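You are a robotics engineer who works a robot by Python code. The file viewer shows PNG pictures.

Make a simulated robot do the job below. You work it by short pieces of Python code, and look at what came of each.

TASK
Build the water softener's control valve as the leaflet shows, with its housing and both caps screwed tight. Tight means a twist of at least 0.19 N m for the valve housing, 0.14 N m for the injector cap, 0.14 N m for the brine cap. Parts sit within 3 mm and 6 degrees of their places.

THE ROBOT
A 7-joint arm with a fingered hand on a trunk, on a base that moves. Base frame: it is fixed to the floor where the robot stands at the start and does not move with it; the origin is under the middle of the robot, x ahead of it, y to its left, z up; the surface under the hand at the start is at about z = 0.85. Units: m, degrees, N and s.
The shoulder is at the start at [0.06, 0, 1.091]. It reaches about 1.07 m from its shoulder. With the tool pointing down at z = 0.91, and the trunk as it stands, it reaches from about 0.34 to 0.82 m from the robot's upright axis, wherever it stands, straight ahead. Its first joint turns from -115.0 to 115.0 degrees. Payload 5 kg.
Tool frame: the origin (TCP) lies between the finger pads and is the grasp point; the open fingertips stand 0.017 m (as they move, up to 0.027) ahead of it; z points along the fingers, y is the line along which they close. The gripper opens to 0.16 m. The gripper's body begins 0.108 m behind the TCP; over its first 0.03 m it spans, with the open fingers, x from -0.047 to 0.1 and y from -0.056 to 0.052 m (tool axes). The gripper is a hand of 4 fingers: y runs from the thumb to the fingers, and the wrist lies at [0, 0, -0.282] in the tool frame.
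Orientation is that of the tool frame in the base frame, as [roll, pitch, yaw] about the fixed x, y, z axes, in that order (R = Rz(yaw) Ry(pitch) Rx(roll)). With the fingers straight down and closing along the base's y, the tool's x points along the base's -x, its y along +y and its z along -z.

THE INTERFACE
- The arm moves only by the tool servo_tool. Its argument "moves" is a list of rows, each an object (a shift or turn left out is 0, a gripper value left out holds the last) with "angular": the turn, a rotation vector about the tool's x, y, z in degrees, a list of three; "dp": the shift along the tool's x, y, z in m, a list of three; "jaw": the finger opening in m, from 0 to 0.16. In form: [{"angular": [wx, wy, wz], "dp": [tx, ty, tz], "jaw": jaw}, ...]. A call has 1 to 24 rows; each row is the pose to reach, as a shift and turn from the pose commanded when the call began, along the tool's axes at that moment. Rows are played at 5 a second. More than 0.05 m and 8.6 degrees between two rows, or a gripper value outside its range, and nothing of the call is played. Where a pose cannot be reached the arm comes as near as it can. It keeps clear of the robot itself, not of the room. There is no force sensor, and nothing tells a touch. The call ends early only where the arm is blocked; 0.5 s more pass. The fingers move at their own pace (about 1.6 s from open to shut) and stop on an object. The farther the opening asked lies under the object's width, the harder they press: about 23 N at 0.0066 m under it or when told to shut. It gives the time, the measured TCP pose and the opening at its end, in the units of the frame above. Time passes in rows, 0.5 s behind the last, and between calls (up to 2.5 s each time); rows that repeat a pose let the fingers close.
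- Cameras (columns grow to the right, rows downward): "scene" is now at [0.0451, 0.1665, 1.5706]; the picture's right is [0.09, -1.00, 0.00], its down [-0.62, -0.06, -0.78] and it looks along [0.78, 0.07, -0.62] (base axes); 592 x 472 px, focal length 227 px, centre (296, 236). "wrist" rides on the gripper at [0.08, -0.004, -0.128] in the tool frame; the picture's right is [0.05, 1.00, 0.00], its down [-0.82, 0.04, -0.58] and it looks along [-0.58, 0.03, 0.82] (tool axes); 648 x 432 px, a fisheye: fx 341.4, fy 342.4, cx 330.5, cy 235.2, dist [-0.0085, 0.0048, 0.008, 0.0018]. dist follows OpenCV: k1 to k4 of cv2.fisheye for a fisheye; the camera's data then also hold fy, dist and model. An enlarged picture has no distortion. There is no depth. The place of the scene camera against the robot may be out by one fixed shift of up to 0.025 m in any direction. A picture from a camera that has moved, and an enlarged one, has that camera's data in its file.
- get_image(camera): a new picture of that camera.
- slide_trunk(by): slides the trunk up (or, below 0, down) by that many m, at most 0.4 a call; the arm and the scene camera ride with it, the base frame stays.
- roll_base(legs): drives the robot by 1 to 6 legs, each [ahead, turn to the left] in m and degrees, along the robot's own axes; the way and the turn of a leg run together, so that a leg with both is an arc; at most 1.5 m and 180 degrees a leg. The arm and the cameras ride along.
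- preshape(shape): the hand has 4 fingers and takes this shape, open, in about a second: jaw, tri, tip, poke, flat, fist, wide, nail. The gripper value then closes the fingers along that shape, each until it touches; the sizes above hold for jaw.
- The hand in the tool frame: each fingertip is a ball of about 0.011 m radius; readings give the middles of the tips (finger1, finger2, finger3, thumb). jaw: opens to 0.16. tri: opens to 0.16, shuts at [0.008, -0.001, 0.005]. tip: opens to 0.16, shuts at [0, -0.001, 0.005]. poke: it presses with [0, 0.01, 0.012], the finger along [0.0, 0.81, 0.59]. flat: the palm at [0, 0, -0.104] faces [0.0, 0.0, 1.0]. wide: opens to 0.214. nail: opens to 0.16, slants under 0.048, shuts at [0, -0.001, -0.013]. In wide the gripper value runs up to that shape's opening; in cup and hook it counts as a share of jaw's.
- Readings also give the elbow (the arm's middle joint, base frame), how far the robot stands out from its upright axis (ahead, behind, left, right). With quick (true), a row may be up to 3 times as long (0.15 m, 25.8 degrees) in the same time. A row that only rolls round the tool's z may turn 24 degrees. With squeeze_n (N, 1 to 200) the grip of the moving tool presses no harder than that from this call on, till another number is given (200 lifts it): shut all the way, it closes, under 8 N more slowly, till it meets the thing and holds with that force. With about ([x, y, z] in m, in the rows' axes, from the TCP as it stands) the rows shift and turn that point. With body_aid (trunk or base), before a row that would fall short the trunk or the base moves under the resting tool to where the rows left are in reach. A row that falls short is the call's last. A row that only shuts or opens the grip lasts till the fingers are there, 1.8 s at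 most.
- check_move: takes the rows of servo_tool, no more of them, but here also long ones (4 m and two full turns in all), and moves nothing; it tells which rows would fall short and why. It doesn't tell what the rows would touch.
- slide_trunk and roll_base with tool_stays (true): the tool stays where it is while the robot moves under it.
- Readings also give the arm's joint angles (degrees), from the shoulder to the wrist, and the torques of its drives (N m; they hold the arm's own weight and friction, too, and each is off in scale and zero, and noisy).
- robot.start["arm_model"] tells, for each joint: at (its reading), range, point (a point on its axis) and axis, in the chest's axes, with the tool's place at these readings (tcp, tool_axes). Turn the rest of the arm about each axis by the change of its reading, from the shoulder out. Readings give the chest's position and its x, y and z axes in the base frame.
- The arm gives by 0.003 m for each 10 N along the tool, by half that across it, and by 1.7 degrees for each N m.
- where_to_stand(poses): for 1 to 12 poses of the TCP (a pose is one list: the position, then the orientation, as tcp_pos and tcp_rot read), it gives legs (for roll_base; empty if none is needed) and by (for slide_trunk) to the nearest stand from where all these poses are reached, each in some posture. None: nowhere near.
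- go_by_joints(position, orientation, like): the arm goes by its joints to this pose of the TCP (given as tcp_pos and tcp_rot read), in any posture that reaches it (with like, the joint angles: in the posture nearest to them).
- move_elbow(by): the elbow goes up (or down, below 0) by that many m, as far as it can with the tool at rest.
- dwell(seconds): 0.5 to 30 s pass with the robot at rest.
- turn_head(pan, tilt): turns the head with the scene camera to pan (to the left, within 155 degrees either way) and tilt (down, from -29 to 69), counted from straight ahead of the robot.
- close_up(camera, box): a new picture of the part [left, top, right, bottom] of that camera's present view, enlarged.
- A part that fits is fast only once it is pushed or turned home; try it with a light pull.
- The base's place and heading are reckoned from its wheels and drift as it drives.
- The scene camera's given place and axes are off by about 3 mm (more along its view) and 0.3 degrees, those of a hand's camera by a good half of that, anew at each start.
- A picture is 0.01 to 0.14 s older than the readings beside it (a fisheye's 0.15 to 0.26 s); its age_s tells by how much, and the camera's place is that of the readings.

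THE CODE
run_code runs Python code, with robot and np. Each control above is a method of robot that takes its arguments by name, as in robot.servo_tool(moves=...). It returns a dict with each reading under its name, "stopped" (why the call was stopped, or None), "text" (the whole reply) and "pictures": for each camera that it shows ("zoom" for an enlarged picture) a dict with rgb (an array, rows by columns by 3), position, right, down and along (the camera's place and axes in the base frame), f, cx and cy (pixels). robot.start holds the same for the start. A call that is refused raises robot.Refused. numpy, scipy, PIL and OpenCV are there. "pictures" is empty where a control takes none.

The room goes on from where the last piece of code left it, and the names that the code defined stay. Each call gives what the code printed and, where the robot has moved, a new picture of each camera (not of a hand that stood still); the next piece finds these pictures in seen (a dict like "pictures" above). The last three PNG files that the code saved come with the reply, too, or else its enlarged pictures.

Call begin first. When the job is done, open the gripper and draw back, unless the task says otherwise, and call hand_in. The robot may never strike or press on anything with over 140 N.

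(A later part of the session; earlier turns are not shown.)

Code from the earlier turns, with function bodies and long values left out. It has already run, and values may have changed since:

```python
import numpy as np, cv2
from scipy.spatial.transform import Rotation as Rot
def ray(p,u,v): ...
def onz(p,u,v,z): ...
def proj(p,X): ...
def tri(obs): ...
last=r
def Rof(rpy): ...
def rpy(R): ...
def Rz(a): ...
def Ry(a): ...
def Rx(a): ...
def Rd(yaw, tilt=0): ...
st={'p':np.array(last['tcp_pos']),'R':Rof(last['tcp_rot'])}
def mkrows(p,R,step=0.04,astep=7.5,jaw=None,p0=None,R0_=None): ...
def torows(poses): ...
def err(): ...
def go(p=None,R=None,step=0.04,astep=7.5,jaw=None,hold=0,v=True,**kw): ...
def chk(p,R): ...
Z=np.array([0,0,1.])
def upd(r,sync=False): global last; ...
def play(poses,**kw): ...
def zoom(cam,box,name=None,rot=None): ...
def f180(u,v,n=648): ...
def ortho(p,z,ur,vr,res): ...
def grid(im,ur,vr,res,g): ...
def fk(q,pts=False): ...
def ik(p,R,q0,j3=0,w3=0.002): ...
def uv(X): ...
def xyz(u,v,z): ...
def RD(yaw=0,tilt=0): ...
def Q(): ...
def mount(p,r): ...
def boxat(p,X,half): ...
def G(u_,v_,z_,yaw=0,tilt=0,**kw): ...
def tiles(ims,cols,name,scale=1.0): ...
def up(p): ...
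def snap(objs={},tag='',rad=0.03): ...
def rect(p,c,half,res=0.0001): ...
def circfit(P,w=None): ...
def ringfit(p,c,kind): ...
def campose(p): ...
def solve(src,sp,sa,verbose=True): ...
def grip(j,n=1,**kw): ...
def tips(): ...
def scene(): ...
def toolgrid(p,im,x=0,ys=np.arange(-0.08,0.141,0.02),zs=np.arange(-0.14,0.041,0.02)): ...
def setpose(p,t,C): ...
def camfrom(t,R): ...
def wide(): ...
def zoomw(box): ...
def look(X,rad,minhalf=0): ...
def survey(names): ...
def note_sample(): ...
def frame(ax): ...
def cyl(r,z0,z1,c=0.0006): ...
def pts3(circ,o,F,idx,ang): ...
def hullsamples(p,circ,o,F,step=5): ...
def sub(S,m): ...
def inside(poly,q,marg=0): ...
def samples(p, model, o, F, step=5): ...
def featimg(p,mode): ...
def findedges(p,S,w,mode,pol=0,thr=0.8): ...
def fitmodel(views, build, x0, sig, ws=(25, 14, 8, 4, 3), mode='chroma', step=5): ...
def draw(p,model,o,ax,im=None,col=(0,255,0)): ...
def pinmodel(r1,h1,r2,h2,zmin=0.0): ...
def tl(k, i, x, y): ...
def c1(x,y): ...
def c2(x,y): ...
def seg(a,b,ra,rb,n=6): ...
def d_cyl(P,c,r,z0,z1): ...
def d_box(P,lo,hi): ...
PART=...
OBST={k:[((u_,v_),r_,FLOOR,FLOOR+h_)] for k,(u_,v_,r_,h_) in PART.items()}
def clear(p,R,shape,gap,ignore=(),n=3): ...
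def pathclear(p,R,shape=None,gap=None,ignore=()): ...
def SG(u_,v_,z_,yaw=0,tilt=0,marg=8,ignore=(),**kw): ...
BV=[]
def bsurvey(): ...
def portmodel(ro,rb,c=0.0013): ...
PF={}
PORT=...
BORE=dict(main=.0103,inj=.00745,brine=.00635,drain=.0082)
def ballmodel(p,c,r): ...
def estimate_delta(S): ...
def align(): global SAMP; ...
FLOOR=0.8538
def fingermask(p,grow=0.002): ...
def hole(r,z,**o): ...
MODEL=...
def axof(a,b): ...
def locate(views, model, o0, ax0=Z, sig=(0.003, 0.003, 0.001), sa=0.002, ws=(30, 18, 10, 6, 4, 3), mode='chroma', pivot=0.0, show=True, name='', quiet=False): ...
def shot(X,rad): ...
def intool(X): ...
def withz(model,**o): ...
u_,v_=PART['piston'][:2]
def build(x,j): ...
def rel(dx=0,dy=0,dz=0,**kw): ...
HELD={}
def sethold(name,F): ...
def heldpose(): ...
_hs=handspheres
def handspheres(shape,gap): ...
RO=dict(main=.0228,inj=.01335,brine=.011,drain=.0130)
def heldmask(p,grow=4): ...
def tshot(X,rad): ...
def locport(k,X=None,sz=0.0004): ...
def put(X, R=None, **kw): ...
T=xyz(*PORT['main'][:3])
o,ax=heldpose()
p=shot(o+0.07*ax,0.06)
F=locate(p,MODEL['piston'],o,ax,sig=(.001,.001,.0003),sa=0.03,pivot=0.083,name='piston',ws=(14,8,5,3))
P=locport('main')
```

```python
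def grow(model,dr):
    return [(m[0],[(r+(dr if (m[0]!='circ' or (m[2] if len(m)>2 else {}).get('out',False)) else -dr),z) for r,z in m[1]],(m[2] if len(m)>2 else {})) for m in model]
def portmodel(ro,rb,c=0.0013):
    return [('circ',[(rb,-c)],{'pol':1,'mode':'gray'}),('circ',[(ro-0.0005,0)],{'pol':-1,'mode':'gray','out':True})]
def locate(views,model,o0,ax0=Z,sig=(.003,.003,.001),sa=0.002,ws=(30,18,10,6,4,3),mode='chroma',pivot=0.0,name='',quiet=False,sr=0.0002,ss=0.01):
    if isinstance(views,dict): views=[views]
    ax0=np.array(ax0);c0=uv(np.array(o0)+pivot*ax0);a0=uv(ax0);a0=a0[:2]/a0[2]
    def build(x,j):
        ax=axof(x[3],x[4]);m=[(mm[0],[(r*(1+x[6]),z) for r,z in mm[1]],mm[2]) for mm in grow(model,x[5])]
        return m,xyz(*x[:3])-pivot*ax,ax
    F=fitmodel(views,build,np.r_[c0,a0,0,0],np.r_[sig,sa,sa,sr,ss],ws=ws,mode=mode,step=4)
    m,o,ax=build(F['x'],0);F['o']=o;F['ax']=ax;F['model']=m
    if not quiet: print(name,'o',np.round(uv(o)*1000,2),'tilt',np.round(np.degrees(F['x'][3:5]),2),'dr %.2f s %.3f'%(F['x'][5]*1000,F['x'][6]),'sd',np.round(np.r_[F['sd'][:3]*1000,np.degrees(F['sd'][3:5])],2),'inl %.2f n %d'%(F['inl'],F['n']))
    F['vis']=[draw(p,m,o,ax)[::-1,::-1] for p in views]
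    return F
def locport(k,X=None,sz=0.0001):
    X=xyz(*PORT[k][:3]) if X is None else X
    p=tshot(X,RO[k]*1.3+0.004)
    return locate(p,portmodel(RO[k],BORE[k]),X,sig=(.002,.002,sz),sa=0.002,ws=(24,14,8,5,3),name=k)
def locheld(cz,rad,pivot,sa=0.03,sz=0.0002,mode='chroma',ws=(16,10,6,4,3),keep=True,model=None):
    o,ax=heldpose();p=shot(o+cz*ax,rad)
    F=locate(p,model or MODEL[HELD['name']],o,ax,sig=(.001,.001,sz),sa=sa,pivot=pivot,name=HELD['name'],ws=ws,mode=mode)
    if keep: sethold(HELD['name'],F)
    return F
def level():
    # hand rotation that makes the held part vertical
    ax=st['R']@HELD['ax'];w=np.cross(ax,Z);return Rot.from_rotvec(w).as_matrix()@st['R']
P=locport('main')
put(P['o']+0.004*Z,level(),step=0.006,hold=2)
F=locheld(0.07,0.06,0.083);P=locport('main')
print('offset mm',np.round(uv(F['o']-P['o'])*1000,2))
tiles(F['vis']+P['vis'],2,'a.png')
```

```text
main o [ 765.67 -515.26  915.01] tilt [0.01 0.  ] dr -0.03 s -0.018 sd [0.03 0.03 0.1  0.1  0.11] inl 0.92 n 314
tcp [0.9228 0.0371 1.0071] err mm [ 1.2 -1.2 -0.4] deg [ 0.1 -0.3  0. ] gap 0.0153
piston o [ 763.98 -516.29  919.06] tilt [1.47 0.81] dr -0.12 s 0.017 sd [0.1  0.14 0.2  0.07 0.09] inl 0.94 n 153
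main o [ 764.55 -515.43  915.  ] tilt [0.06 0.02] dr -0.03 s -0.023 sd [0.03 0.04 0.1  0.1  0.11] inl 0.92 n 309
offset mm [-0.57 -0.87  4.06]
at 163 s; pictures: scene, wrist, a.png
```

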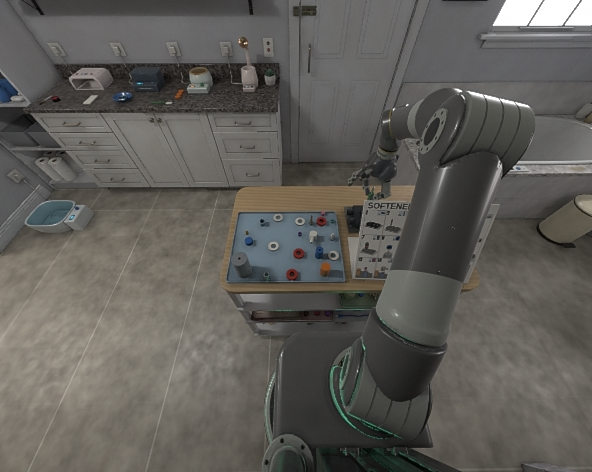

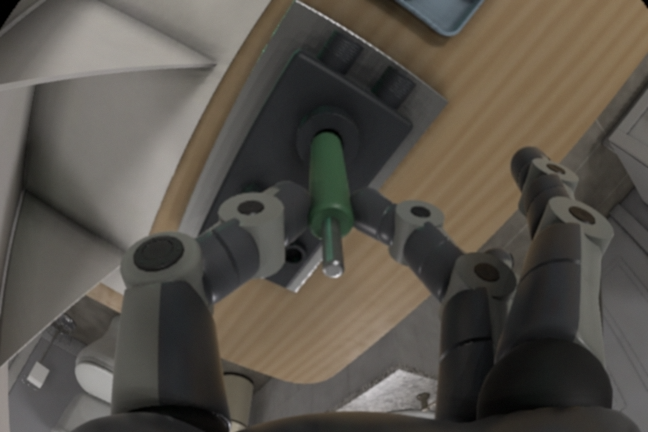

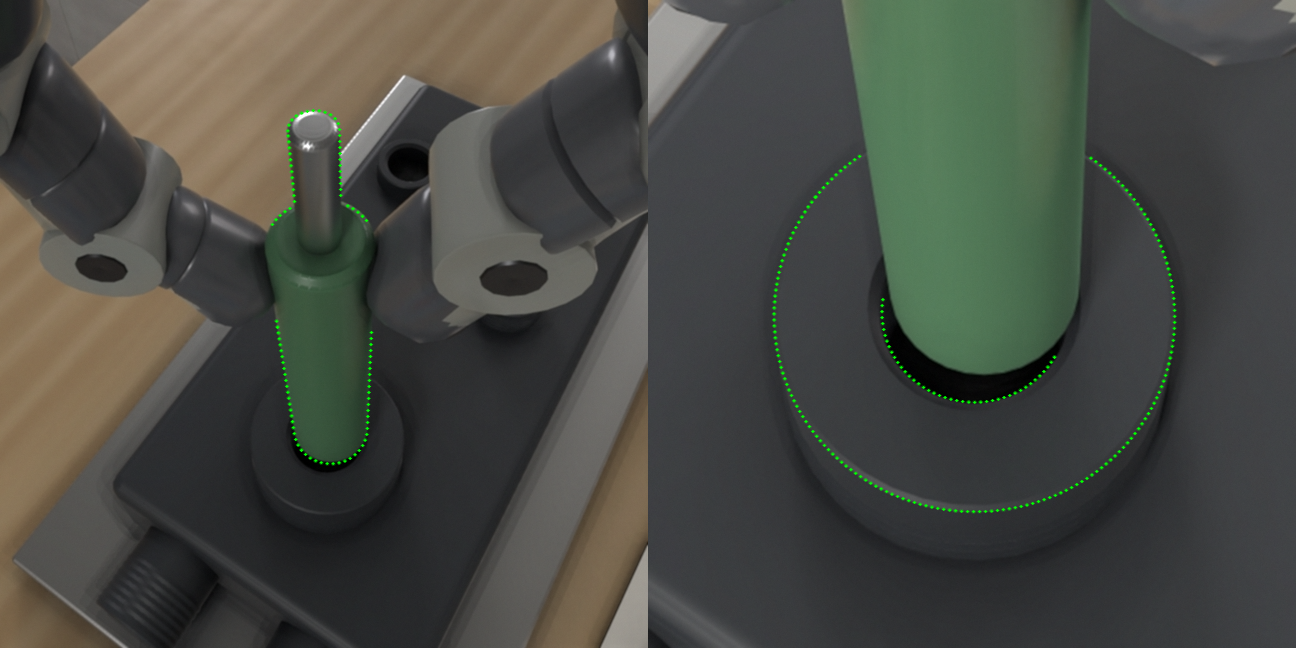

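```python
print(HELD);tips()
for i in range(2):
    upd(robot.dwell(seconds=1.5));tips()
    F=locheld(0.07,0.06,0.083);print(np.degrees(HELD['ax'][:2]),HELD['o']*1000)
P=locport('main')
print('offset mm',np.round(uv(F['o']-P['o'])*1000,2))
```

```text
{'name': 'piston', 'o': array([ 0.0002, -0.002 ,  0.0885]), 'ax': array([-0.01  ,  0.0291, -0.9995])}
gap 0.0153 [[29.6, 93.2, 4.6], [0.0, 18.0, 6.0], [-29.8, 95.5, 5.1], [-0.1, -19.7, 4.0]]
gap 0.0153 [[29.6, 93.2, 4.6], [0.0, 18.0, 6.0], [-29.8, 95.5, 5.1], [-0.1, -19.7, 4.0]]
piston o [ 763.89 -516.27  919.08] tilt [1.53 0.8 ] dr -0.12 s 0.018 sd [0.1  0.14 0.2  0.07 0.09] inl 0.93 n 153
[-0.6166  1.7144] [ 0.2752 -2.0732 88.4502]
gap 0.0153 [[29.6, 93.2, 4.6], [0.0, 18.0, 6.0], [-29.8, 95.5, 5.1], [-0.1, -19.7, 4.0]]
piston o [ 763.91 -516.28  919.09] tilt [1.52 0.81] dr -0.12 s 0.018 sd [0.1  0.14 0.2  0.07 0.09] inl 0.93 n 153
[-0.5985  1.7088] [ 0.2563 -2.0682 88.4351]
main o [ 764.53 -515.41  915.  ] tilt [0.06 0.01] dr -0.03 s -0.021 sd [0.03 0.04 0.1  0.1  0.11] inl 0.92 n 310
offset mm [-0.63 -0.87  4.09]
at 166 s; pictures: scene, wrist, 357_zoom.png, 359_zoom.png, 360_zoom.png
```

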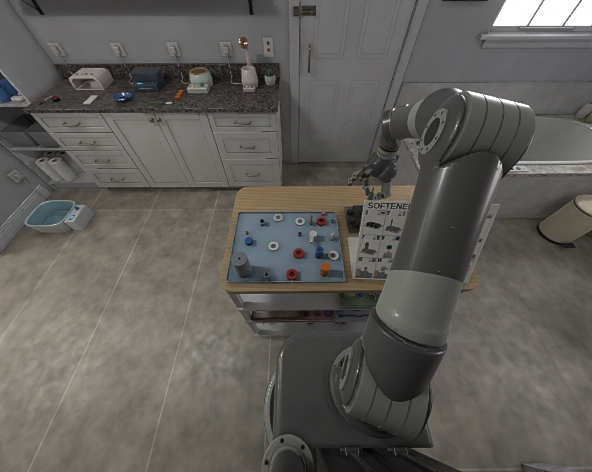

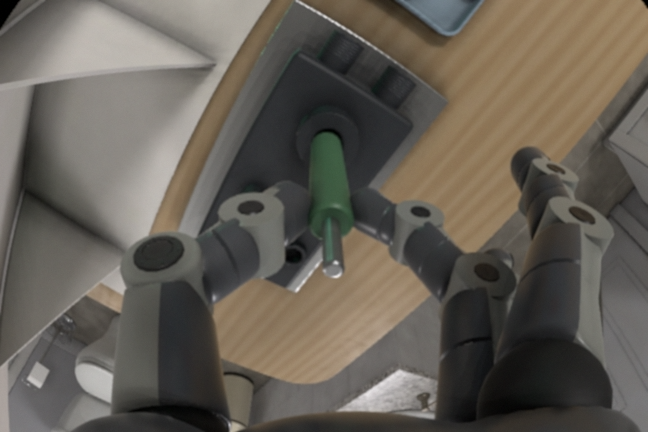

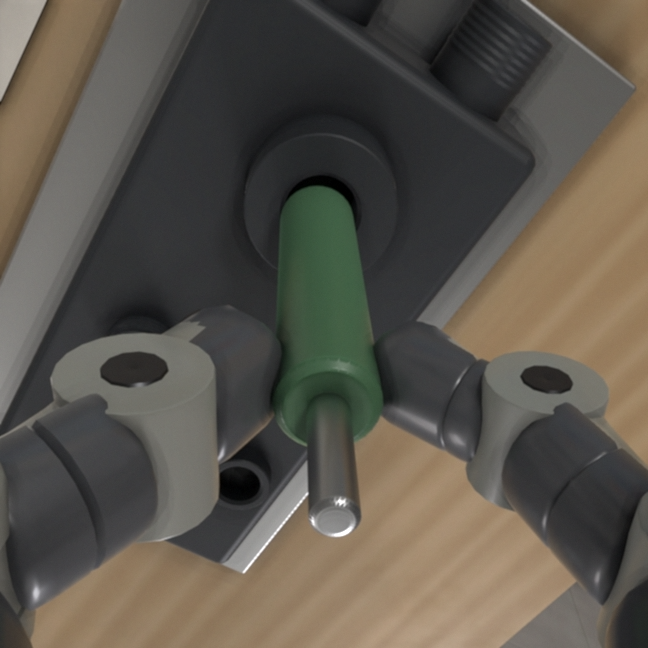

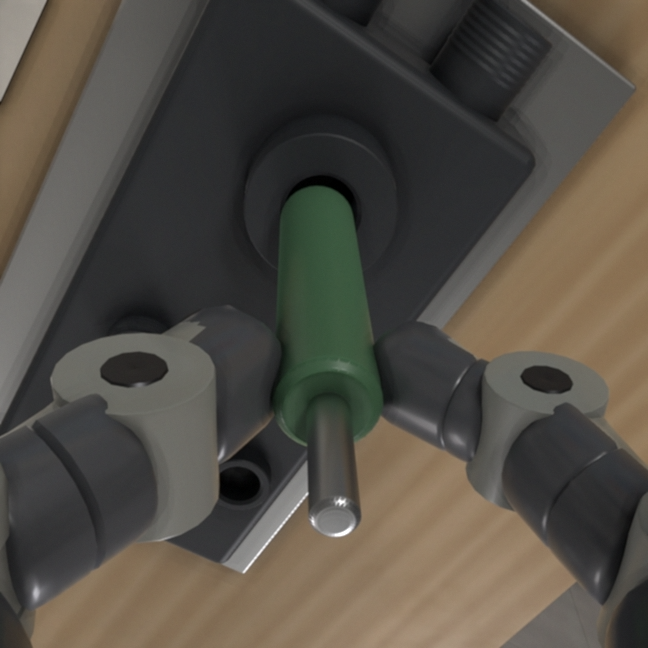

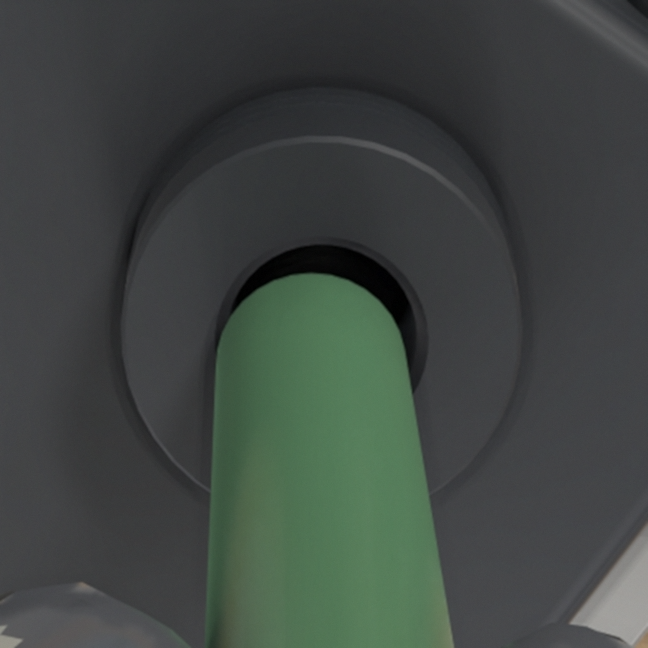

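```python
put(P['o']+0.0025*Z,level(),step=0.006,hold=2)
F=locheld(0.07,0.06,0.083);P=locport('main')
print('offset mm',np.round(uv(F['o']-P['o'])*1000,2))
tiles(F['vis']+P['vis'],2,'a.png')
```

```text
tcp [0.9209 0.0365 1.0047] err mm [ 0.5 -0.5 -1.3] deg [-0.1 -0.   0.1] gap 0.0153
piston o [ 764.48 -515.43  917.52] tilt [0.04 0.03] dr -0.12 s 0.017 sd [0.1  0.14 0.2  0.07 0.09] inl 0.93 n 153
main o [ 765.17 -514.52  915.  ] tilt [0.04 0.02] dr -0.03 s -0.021 sd [0.03 0.04 0.1  0.1  0.11] inl 0.94 n 301
offset mm [-0.69 -0.91  2.51]
at 167 s; pictures: scene, wrist, a.png
```

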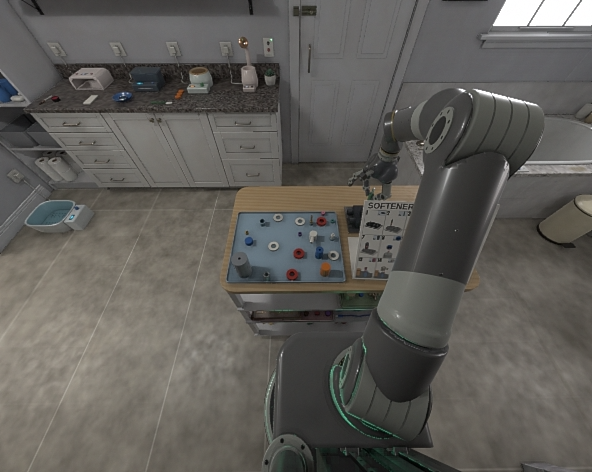

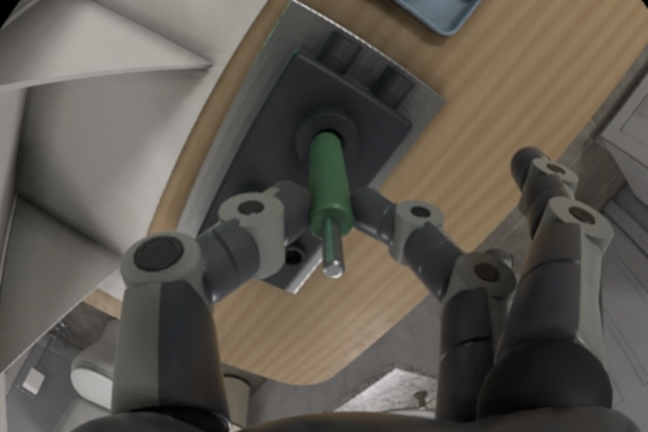

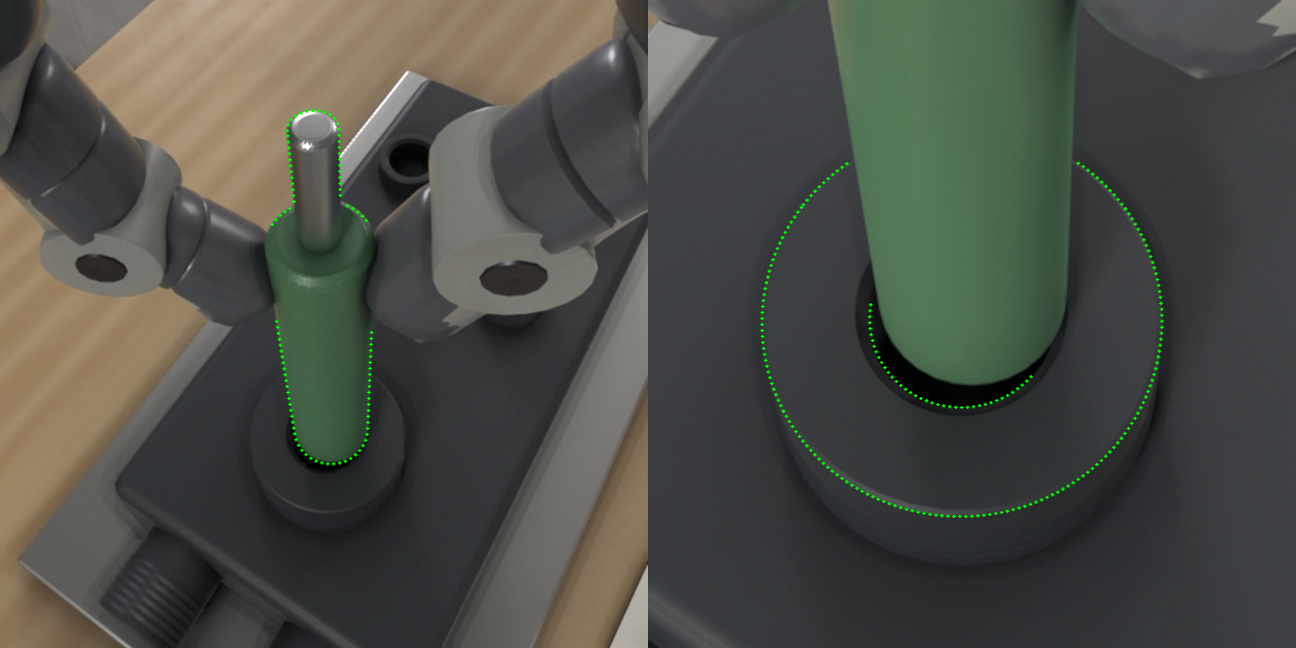

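```python
D=locport('drain')
print(uv(D['o']-P['o'])*1000,(np.array(PORT['drain'][:3])-PORT['main'][:3])*1000)
for j in range(4):
    locate(BV[j]['z']['main'],portmodel(RO['main'],BORE['main']),xyz(PF['main',j][0],PF['main',j][1],.9155),sig=(.002,.002,.0001),ws=(24,14,8,5,3),name='survey')
put(P['o']+0.0025*Z,step=0.006,hold=2)
F=locheld(0.07,0.06,0.083);P=locport('main')
print('offset mm',np.round(uv(F['o']-P['o'])*1000,2))
tiles(D['vis']+P['vis'],2,'a.png')
```

```text
drain o [ 798.26 -624.02  902.66] tilt [-0.01 -0.05] dr -0.34 s -0.033 sd [0.05 0.08 0.1  0.11 0.11] inl 0.98 n 177
[  33.0908 -109.4941  -12.3389] [  32.8952 -108.8337  -12.336 ]
survey o [ 764.26 -516.63  915.49] tilt [-0.1  -0.06] dr -0.27 s -0.010 sd [0.05 0.04 0.1  0.1  0.1 ] inl 0.81 n 382
survey o [ 764.78 -518.23  915.49] tilt [-0.07 -0.  ] dr -0.21 s -0.013 sd [0.04 0.02 0.1  0.11 0.11] inl 0.85 n 382
survey o [ 764.48 -517.1   915.49] tilt [-0.01  0.02] dr -0.14 s -0.015 sd [0.02 0.03 0.1  0.11 0.11] inl 0.91 n 393
survey o [ 764.37 -517.28  915.49] tilt [0.03 0.04] dr -0.17 s -0.016 sd [0.03 0.02 0.1  0.11 0.11] inl 0.87 n 381
tcp [0.9208 0.0378 1.0048] err mm [ 0.3 -0.3 -1.1] deg [-0.1 -0.   0.1] gap 0.0153
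piston o [ 765.09 -514.63  917.52] tilt [0.08 0.11] dr -0.12 s 0.018 sd [0.1  0.14 0.2  0.07 0.09] inl 0.93 n 153
main o [ 764.36 -514.89  915.  ] tilt [ 0.02 -0.  ] dr -0.02 s -0.023 sd [0.03 0.04 0.1  0.1  0.11] inl 0.94 n 301
offset mm [0.73 0.26 2.52]
at 168 s; pictures: scene, wrist, a.png
```

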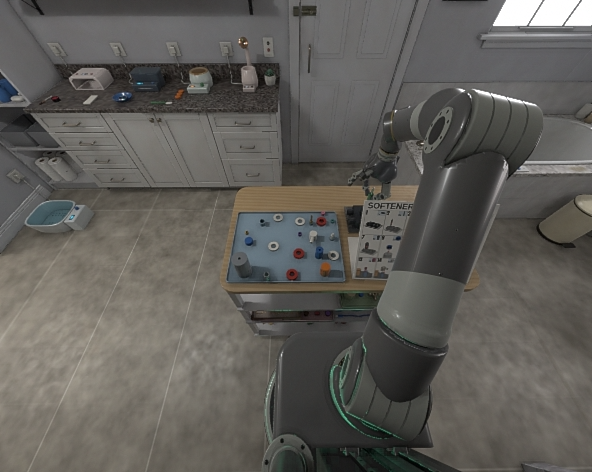

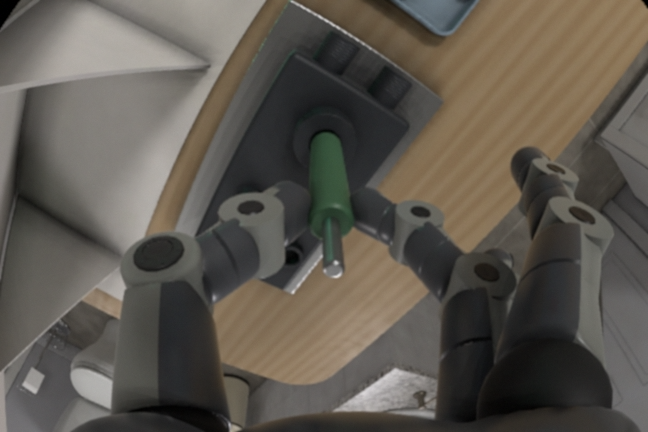

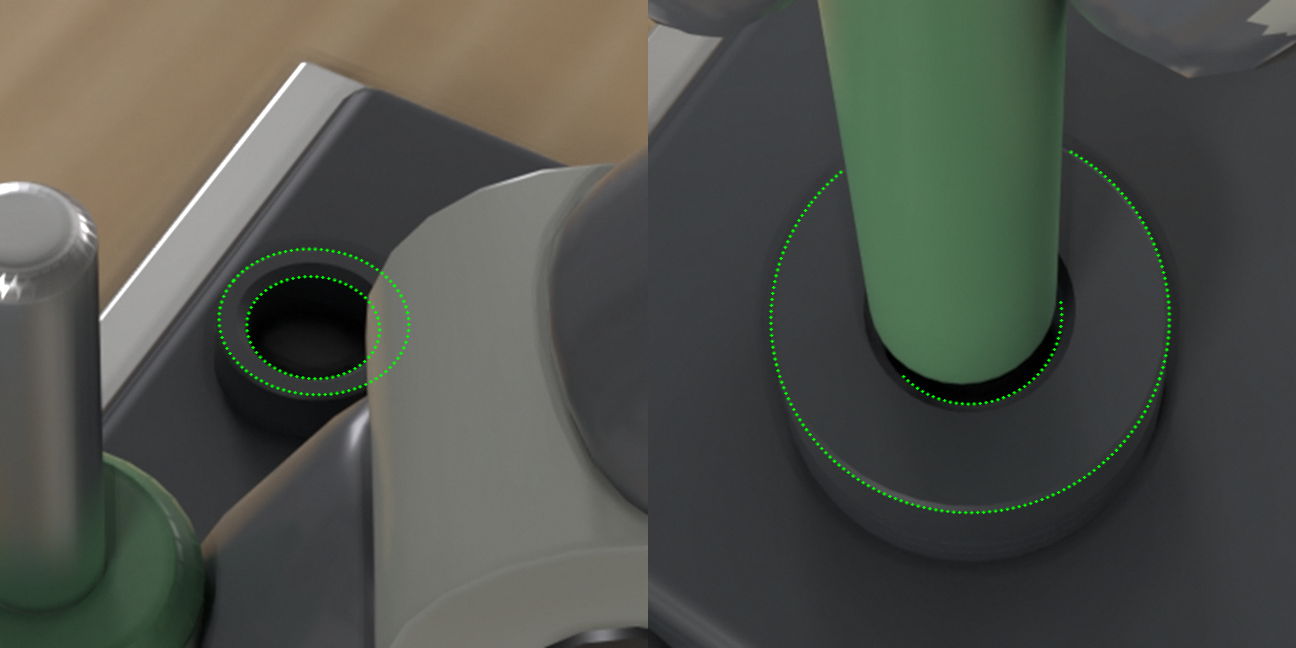

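```python
RO=dict(main=.0223,inj=.0129,brine=.0105,drain=.01255)
T=(P['o']+F['o'])/2;T[2]=P['o'][2]
def jt(): return np.array(last['joint torques'])
vis=[]
for d in (0.006,0.014,0.018):
    put(T-d*Z,step=0.003,hold=1)
    F=locheld(0.07,0.06,0.083,sz=0.002,keep=False,model=withz(MODEL['piston'],zmin=0.03));P=locport('main',sz=0.0001)
    print(d,'in hand',np.round(intool(F['o'])*1000,2),'vs port',np.round(uv(F['o']-P['o'])*1000,2),jt())
    vis+=F['vis']
tiles(vis,3,'a.png',0.7)
```

```text
tcp [0.9198 0.037  0.9966] err mm [-0.5 -0.8 -0.8] deg [-0.1 -0.   0.1] gap 0.0153
piston o [ 764.56 -514.21  909.18] tilt [ 0.13 -0.12] dr -0.14 s 0.010 sd [0.45 0.62 1.13 0.34 0.45] inl 0.89 n 94
main o [ 764.19 -514.16  915.01] tilt [0.01 0.01] dr -0.33 s 0.005 sd [0.03 0.04 0.1  0.1  0.11] inl 0.87 n 279
0.006 in hand [ 0.77 -2.11 88.23] vs port [ 0.37 -0.05 -5.84] [ -2.76 -30.64   2.01 -15.52   0.25   0.23  -0.19]
tcp [0.9202 0.0378 0.9882] err mm [-0.1  0.  -1.2] deg [-0.1 -0.   0.1] gap 0.0153
piston o [ 764.62 -514.52  901.14] tilt [0.09 0.08] dr -0.12 s 0.010 sd [0.45 0.62 1.13 0.35 0.45] inl 0.88 n 94
main o [ 764.28 -514.71  915.02] tilt [0.01 0.02] dr -0.71 s 0.024 sd [0.03 0.04 0.1  0.1  0.1 ] inl 0.89 n 280
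0.014 in hand [ 0.47 -2.22 88.26] vs port [  0.34   0.19 -13.88] [ -1.75 -30.83   1.41 -15.56   0.23   0.19  -0.12]
tcp [0.9207 0.0378 0.9852] err mm [ 0.4  0.  -0.2] deg [-0.1 -0.   0.1] gap 0.0153
piston o [ 764.46 -514.49  897.16] tilt [0.17 0.07] dr -0.10 s 0.011 sd [0.45 0.62 1.13 0.34 0.46] inl 0.89 n 97
main o [ 764.43 -514.88  915.03] tilt [0.01 0.02] dr -0.69 s 0.028 sd [0.03 0.04 0.1  0.1  0.1 ] inl 0.89 n 280
0.018 in hand [ 0.58 -2.34 88.24] vs port [  0.03   0.39 -17.87] [ -1.97 -30.61   2.18 -15.52   0.21   0.21  -0.18]
at 170 s; pictures: scene, wrist, a.png
```

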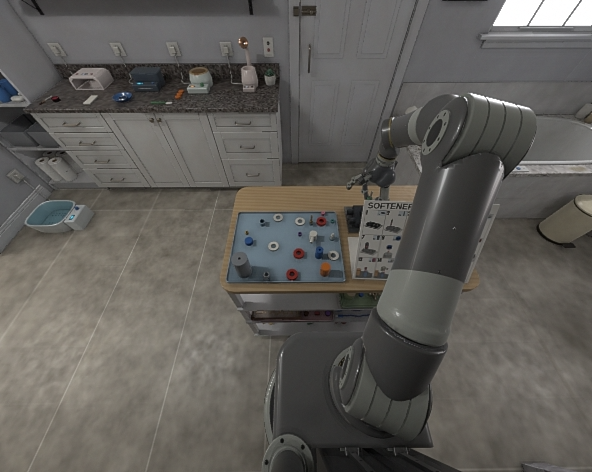

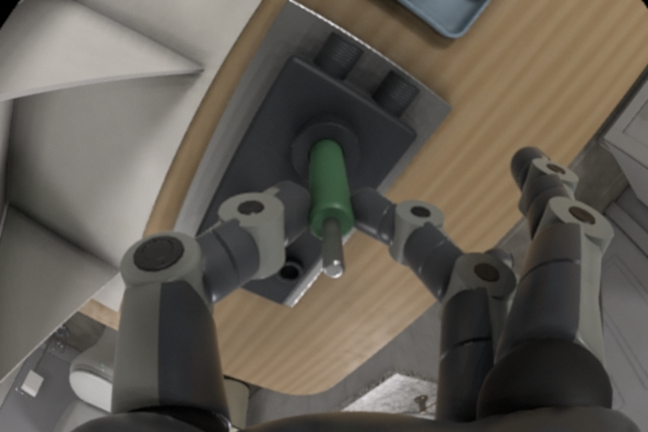

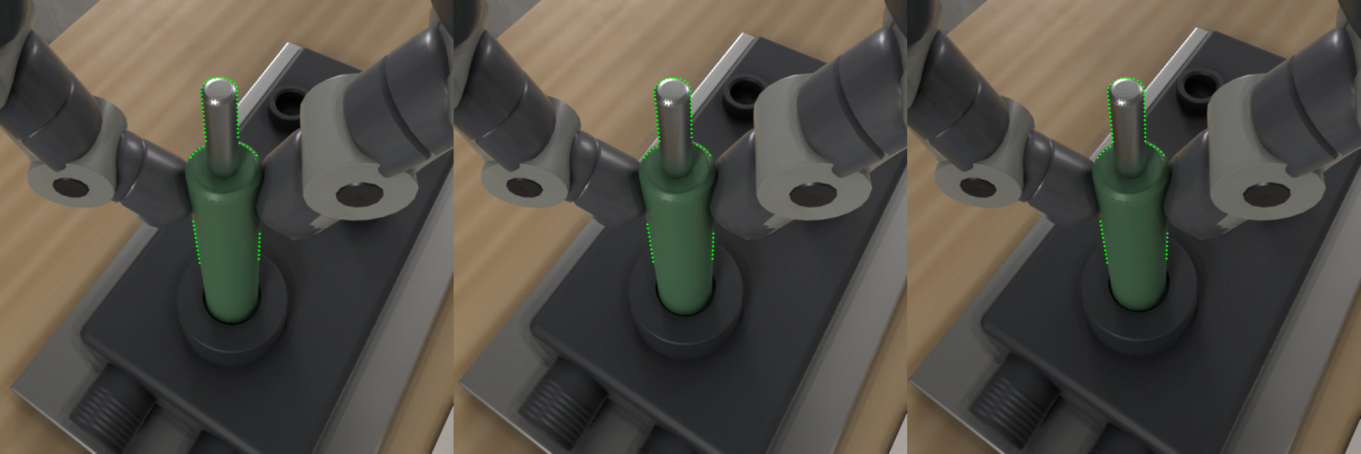

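```python
def jac(q):
    p0,R0_=fk(q);J=np.zeros((6,7))
    for i in range(7):
        q2=np.array(q,float);q2[i]+=0.01;p,R=fk(q2);J[:3,i]=(p-p0)/np.radians(0.01);J[3:,i]=Rot.from_matrix(R@R0_.T).as_rotvec()/np.radians(0.01)
    return J
def fz(t0):
    # upward contact force from the change of joint 2 and 4 torques
    J=jac(last['joint angles'])[2];d=jt()-t0;w=[1,3]
    return float(-(J[w]@d[w])/(J[w]@J[w]))
def press(maxd,step=0.0015,flim=8,t0=None):
    t0=jt() if t0 is None else t0;p0=st['p'].copy();d=0
    while d<maxd-1e-6:
        d=min(d+step,maxd);go(p0-d*Z,v=False);f=fz(t0)
        print('down %.1f  zerr %.1f  F %.1f'%(d*1000,err()[0][2]*1000,f),'gap',last['finger_gap'])
        if f>flim: break
    return d
t0=jt()
press(0.012,flim=8,t0=t0)
F=locheld(0.07,0.06,0.083,sz=0.002,keep=False,model=withz(MODEL['piston'],zmin=0.03))
print(np.round(intool(F['o'])*1000,2));tiles(F['vis'],1,'a.png')
```

```text
down 1.5  zerr -0.9  F 0.1 gap 0.0153
down 3.0  zerr -0.0  F 1.1 gap 0.0154
down 4.5  zerr 1.2  F 4.5 gap 0.0155
down 6.0  zerr 2.5  F 8.6 gap 0.0158
piston o [ 763.63 -514.58  891.32] tilt [0.73 0.06] dr -0.10 s 0.009 sd [0.45 0.62 1.13 0.36 0.47] inl 0.86 n 95
[ 0.91 -3.1  88.05]
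at 172 s; pictures: scene, wrist, a.png
```

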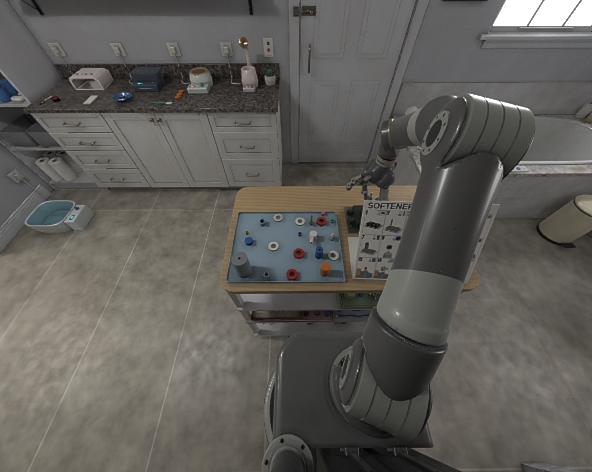

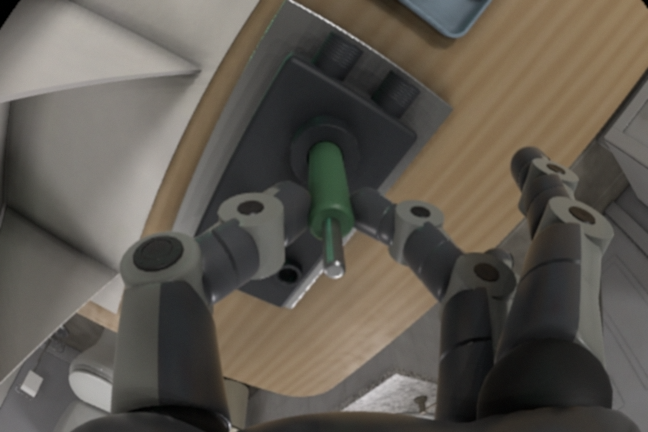

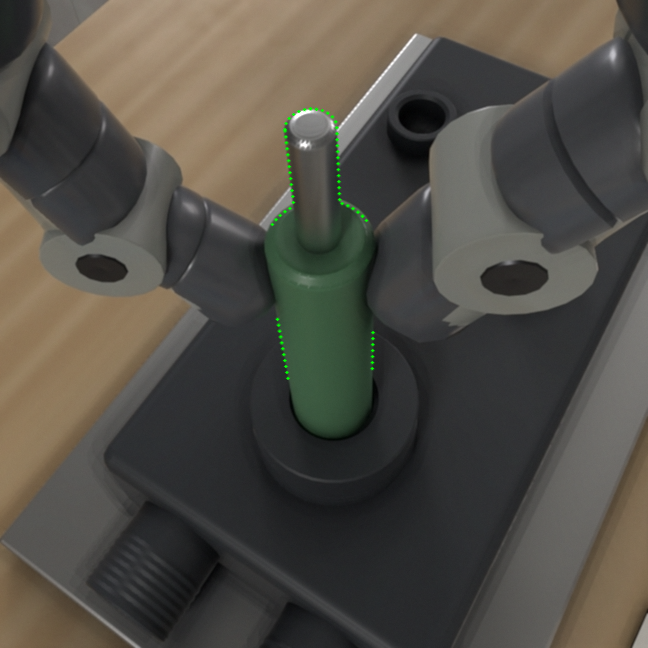

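```python
pb=st['p'].copy()
for d in (0.003,0.005,0.007):
    go(pb+d*Z,v=False);print(d,'zerr %.1f F %.1f'%(err()[0][2]*1000,fz(t0)))
F=locheld(0.07,0.06,0.083,sz=0.002,keep=False,model=withz(MODEL['piston'],zmin=0.03))
print(np.round(intool(F['o'])*1000,2));tiles(F['vis'],1,'a.png')
```

```text
0.003 zerr -0.2 F 1.7
0.005 zerr -1.0 F -1.0
0.007 zerr -0.8 F -0.8
piston o [ 764.37 -515.14  898.29] tilt [0.24 0.38] dr -0.10 s 0.009 sd [0.46 0.62 1.12 0.32 0.41] inl 0.86 n 94
[ 0.06 -2.74 88.1 ]
at 173 s; pictures: scene, wrist, a.png
```

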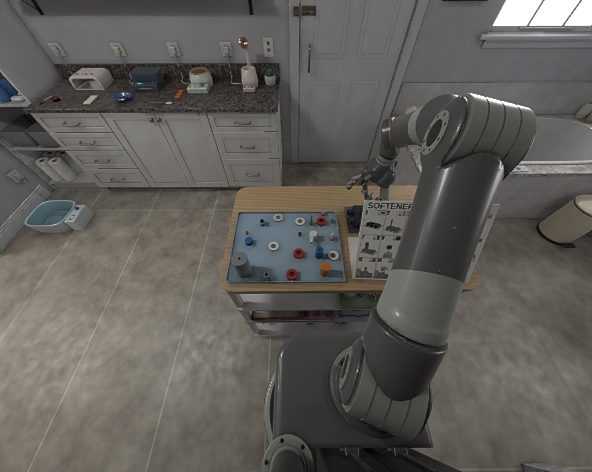

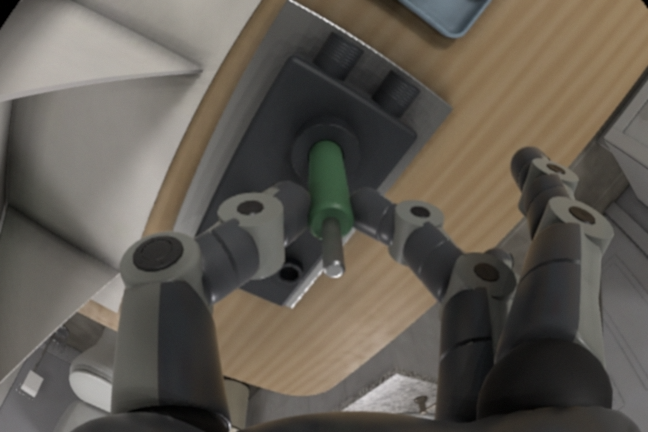

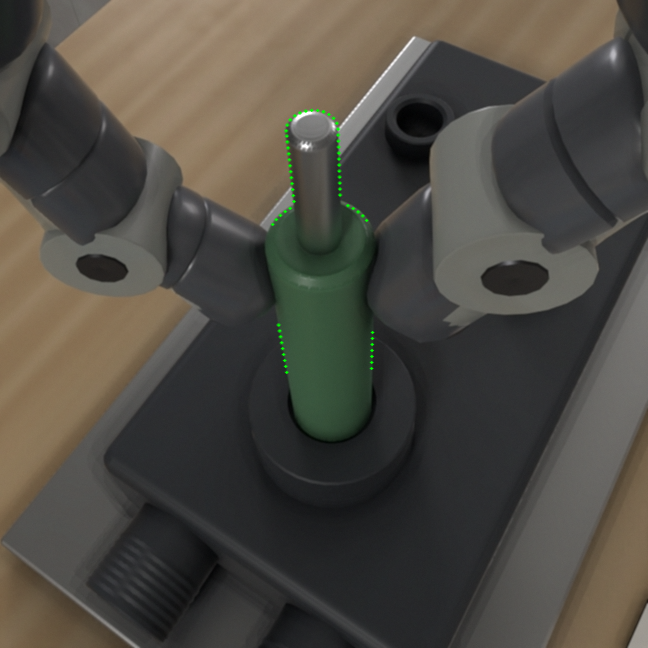

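```python
go(pb,step=0.002,v=False)
press(0.005,step=0.001,flim=15,t0=t0)
F=locheld(0.07,0.06,0.083,sz=0.002,keep=False,model=withz(MODEL['piston'],zmin=0.03));print(np.round(intool(F['o'])*1000,2))
for d in (0.003,0.005,0.007):
    go(pb+d*Z,v=False,step=0.002);print(d,'zerr %.1f F %.1f'%(err()[0][2]*1000,fz(t0)))
go(pb+0.003*Z,step=0.002)
grip(0.045,3);tips()
HELD.clear()
p=shot(xyz(*PORT['main'][:2],0.97),0.06)
F=locate(p,withz(MODEL['piston'],zmin=0.03),xyz(*PORT['main'][:2],0.895),sig=(.001,.001,.001),sa=0.03,pivot=0.01,name='piston',ws=(20,10,6,4,3));P=locport('main')
tiles(F['vis'],1,'a.png')
```

```text
down 1.0  zerr 3.9  F 6.9 gap 0.0159
down 2.0  zerr 4.5  F 9.6 gap 0.0159
down 3.0  zerr 6.0  F 12.1 gap 0.0163
down 4.0  zerr 6.6  F 13.5 gap 0.0162
down 5.0  zerr 7.5  F 13.0 gap 0.0167
piston o [ 763.77 -514.32  887.58] tilt [ 0.73 -0.42] dr -0.10 s 0.010 sd [0.46 0.63 1.11 0.34 0.44] inl 0.84 n 99
[ 1.05 -2.81 86.8 ]
0.003 zerr -0.6 F 0.8
0.005 zerr 0.4 F -0.7
0.007 zerr -0.1 F -0.6
tcp [0.9212 0.038  0.9839] err mm [0.9 0.2 1.5] deg [-0.1 -0.2  0. ] gap 0.0162
gap 0.0444 [[29.8, 124.3, -14.4], [0.4, 33.0, 7.8], [-30.5, 119.7, -10.7], [-0.2, -35.0, 4.4]]
piston o [ 764.14 -514.97  895.22] tilt [ 0.25 -0.65] dr -0.08 s 0.011 sd [0.32 0.44 0.88 0.26 0.37] inl 0.92 n 147
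main o [ 764.17 -515.55  915.02] tilt [0.02 0.02] dr -0.41 s 0.022 sd [0.03 0.04 0.1  0.1  0.1 ] inl 0.83 n 351
at 182 s; pictures: scene, wrist, a.png
```

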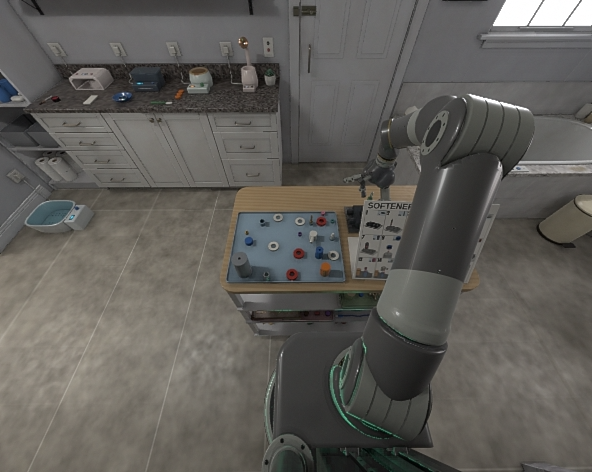

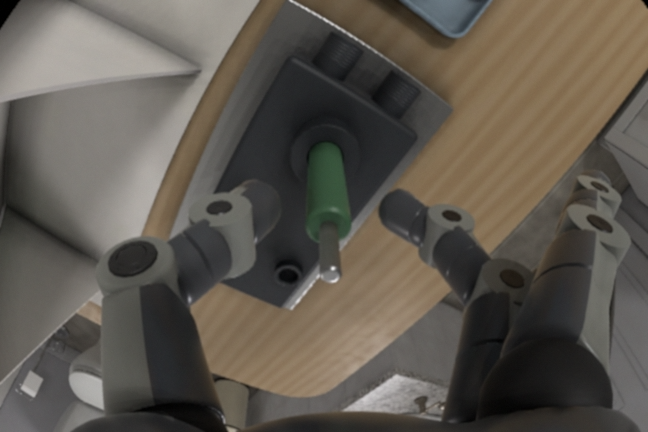

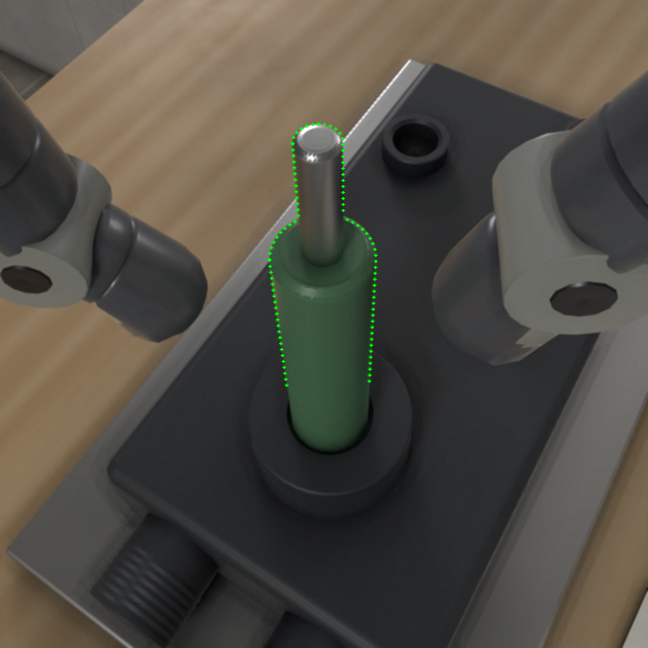

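```python
OBST['piston']=[(PORT['main'][:2],.0102,.895,.989),(PORT['main'][:2],.004,.989,1.021)]
go(st['p']+0.075*Z,RD(-60),step=0.025)
u_,v_=PART['s2'][:2]
SG(0.74,-0.33,1.07,-60);SG(u_,v_,1.0,-30)
upd(robot.preshape(shape='nail'))
grip(0.048,2);tips()
p1=look(st['p']+st['R']@np.array([0,0,-0.008]),0.05)
grip(0.0,1,squeeze_n=8);tips()
upd(robot.dwell(seconds=2));tips()
p2=look(st['p']+st['R']@np.array([0,0,-0.008]),0.05)
grip(0.048,2);tips()
upd(robot.dwell(seconds=1));tips()
tiles([up(p1),up(p2)],2,'a.png')
```

```text
tcp [0.9219 0.0382 1.0572] err mm [ 1.6  0.4 -0.2] deg [ 0.3 -0.   0.3] gap 0.0444
tcp [0.7922 0.1712 1.0703] err mm [ 0.4 -0.9  0.3] deg [ 0.1 -0.2  0.1] gap 0.0445
tcp [0.5798 0.2627 1.0005] err mm [ 1.  -0.1  0.5] deg [-0.1 -0.1  0.2] gap 0.0445
gap 0.0485 [[30.2, 124.4, -14.0], [-0.5, 33.7, -11.8], [-30.0, 118.6, -9.3], [0.1, -36.7, -12.5]]
gap 0.0 [[30.2, 124.4, -14.0], [-0.6, 8.5, -11.7], [-29.2, 125.6, -15.7], [0.0, -12.2, -13.6]]
gap 0.0 [[30.2, 94.1, 5.4], [0.4, 6.3, -11.8], [-30.1, 93.7, 5.5], [-0.1, -11.7, -13.5]]
gap 0.0484 [[30.2, 124.1, -15.0], [-0.5, 34.2, -12.1], [-30.6, 124.0, -13.5], [0.3, -37.6, -13.7]]
gap 0.0484 [[30.2, 125.2, -14.8], [-0.5, 34.2, -12.1], [-30.6, 124.0, -13.5], [0.3, -37.6, -13.7]]
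at 197 s; pictures: scene, wrist, a.png
```

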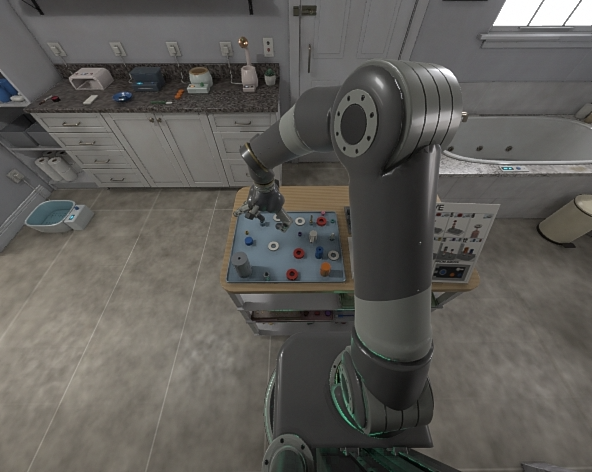

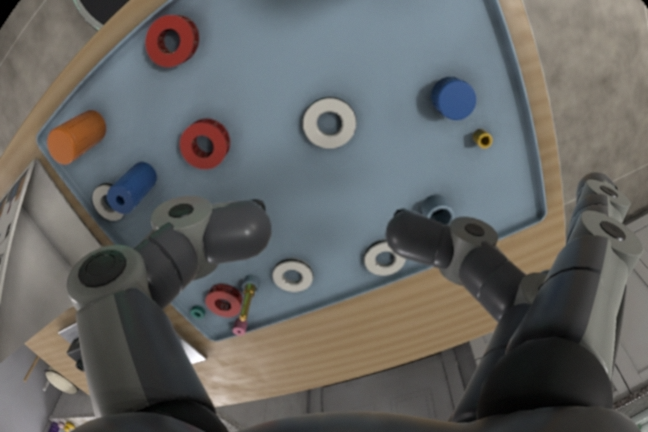

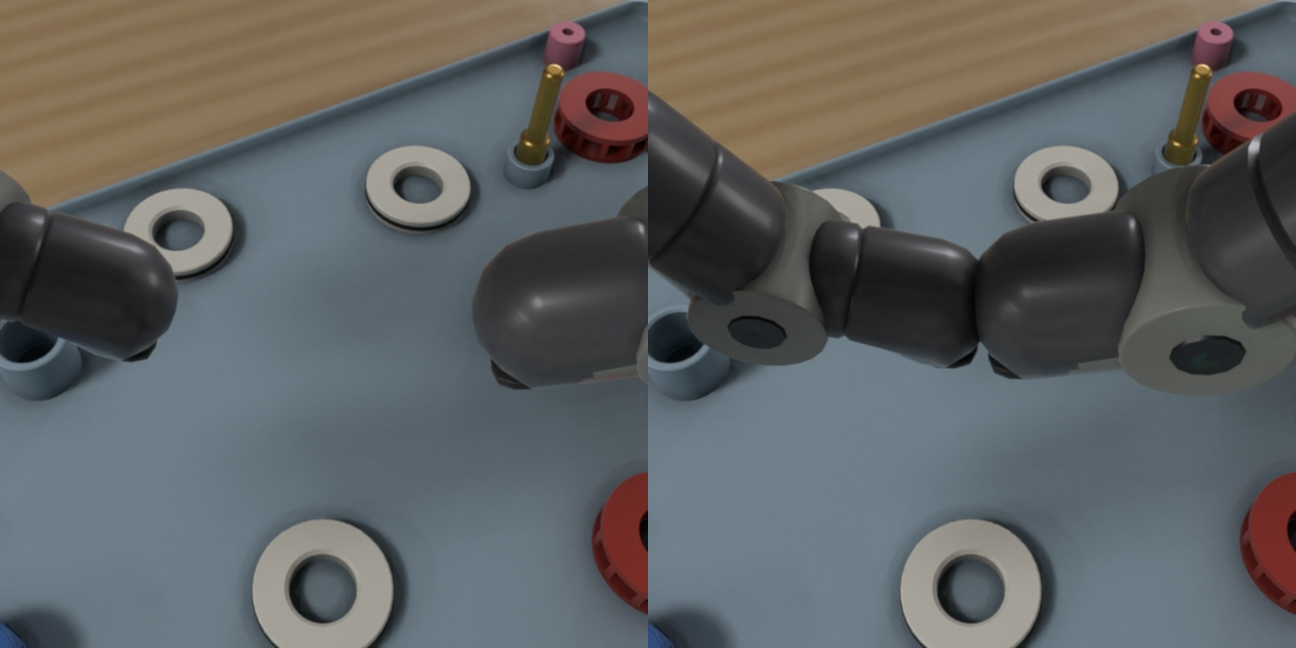

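```python
def graspz(name,shape):
    return FLOOR+(0.0008 if shape=='nail' else 0.0185)
def bestyaw(name,shape,gap,z,ignore=(),yaws=range(45,-290,-5),top=4):
    out=[]
    u_,v_=PART[name][:2]
    for yaw in yaws:
        c=min(clear(xyz(u_,v_,z+dz),RD(yaw),shape,g,(name,)+tuple(ignore),1)[0] for dz,g in((0,gap),(0,2*PART[name][2]-0.003),(0.03,gap),(0.07,gap)))
        out.append((c[0],yaw,c[1],c[2]))
    res=[]
    for o in sorted(out,reverse=True):
        if all(abs(o[1]-r[1])>20 for r in res): res.append(o)
    return res[:top]
OBST['cups']=[(PART['piston'][:2],.015,FLOOR,FLOOR+.025),(PART['stem'][:2],.0105,FLOOR,FLOOR+.011),(PART['throat'][:2],.0115,FLOOR,FLOOR+.012)]
OBST['barb']=[((PART['elbow'][0]-d_,PART['elbow'][1]+0.1*d_),.007,FLOOR+.018,FLOOR+.032) for d_ in(.02,.028,.035)]
for k in ('s2','s4','s3','s1','r2','r1','r3'):
    print(k,'nail',bestyaw(k,'nail',0.048,graspz(k,'nail')))
    print(k,'tip ',bestyaw(k,'tip',0.052,graspz(k,'tip')))
```

```text
s2 nail [(6.3, -125, 'purple', 'f3b'), (6.0, -275, 'screen', 'f3'), (5.9, -150, 'purple', 'f3'), (5.7, -95, 's4', 'f1')]
s2 tip  [(15.1, -120, 's4', 'f1'), (11.3, -150, 'elbow', 'f3'), (9.1, -240, 'r2', 'f1b'), (7.8, -95, 'cups', 'f1b')]
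s4 nail [(2.6, -15, 'rimF', 'f3b'), (-4.7, -230, 'rimF', 'th'), (-4.9, -255, 'rimF', 'th'), (-4.9, -280, 'rimF', 'th')]
s4 tip  [(8.4, -20, 'rimF', 'f2'), (-2.4, 5, 'cups', 'f1b'), (-2.9, -150, 'cups', 'th'), (-3.0, 45, 'rimF', 'th')]
s3 nail [(8.9, 30, 's4', 'f3b'), (-3.4, -65, 'rimF', 'f2'), (-3.4, -110, 'rimF', 'f2'), (-4.4, -285, 'rimF', 'th')]
s3 tip  [(16.5, 40, 'cups', 'th'), (6.1, -285, 'purple', 'f2'), (4.3, -70, 'rimF', 'f2'), (4.3, -110, 'rimF', 'f2')]
s1 nail [(-4.0, -85, 'rimR', 'f3b'), (-4.9, 25, 'rimR', 'th'), (-5.7, -140, 'rimR', 'f2'), (-9.9, -45, 'barb', 'f1b')]
s1 tip  [(-1.1, -100, 'cups', 'f1b'), (-5.2, 25, 'rimR', 'th'), (-5.6, -135, 'rimR', 'f2'), (-7.6, -75, 'cups', 'f3b')]
r2 nail [(5.8, -60, 'purple', 'f3b'), (3.6, -90, 'elbow', 'f3b'), (-0.1, 20, 'barb', 'th'), (-2.3, -220, 'bcap', 'f1b')]
r2 tip  [(7.5, -60, 'purple', 'f3b'), (6.0, 20, 'barb', 'th'), (5.0, -90, 'elbow', 'f3b'), (-1.0, -220, 'orange', 'f1')]
r1 nail [(1.3, 10, 'rimN', 'f1b'), (-4.3, -25, 'rimN', 'th'), (-4.6, -145, 'rimN', 'th'), (-4.9, -55, 'rimN', 'th')]
r1 tip  [(2.5, 10, 'screen', 'f3b'), (0.8, -25, 'rimN', 'th'), (0.7, -205, 'rimN', 'f2'), (-3.8, -145, 'bcap', 'f1')]
r3 nail [(-0.4, -130, 'elbow', 'th'), (-3.4, -70, 'rimF', 'f2'), (-7.4, -40, 'rimF', 'f1'), (-8.5, -5, 'cups', 'f2')]
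r3 tip  [(3.6, -70, 'rimF', 'f1b'), (2.7, -40, 's3', 'f1b'), (1.1, -130, 'pink', 'f2'), (-2.8, -215, 'rimR', 'f3b')]
at 197 s; pictures: none, as the robot has not moved
```

```python
u_,v_=PART['s2'][:2]
SG(u_,v_,0.98,-125);SG(u_,v_,FLOOR+0.022,-125,ignore=('s2',),hold=2,step=0.025);Q();tips()
p=shot(xyz(u_,v_,FLOOR+0.005),0.03)
tiles([up(p)],1,'a.png',1.5)
```

```text
tcp [0.5777 0.2624 0.9801] err mm [-1.1 -0.4  0.1] deg [-0.2 -0.1  0. ] gap 0.0484
tcp [0.5792 0.2634 0.8761] err mm [0.4 0.6 0.3] deg [-0.2 -0.1  0.1] gap 0.0484
q [-23.5, 40.3, 3.2, 105.5, -14.4, 40.1, 53.9] elbow [ 0.3993 -0.2496  1.4595]
gap 0.0484 [[30.2, 125.2, -14.8], [-0.5, 34.2, -12.1], [-30.6, 124.0, -13.5], [0.3, -37.6, -13.7]]
at 201 s; pictures: scene, wrist, a.png
```

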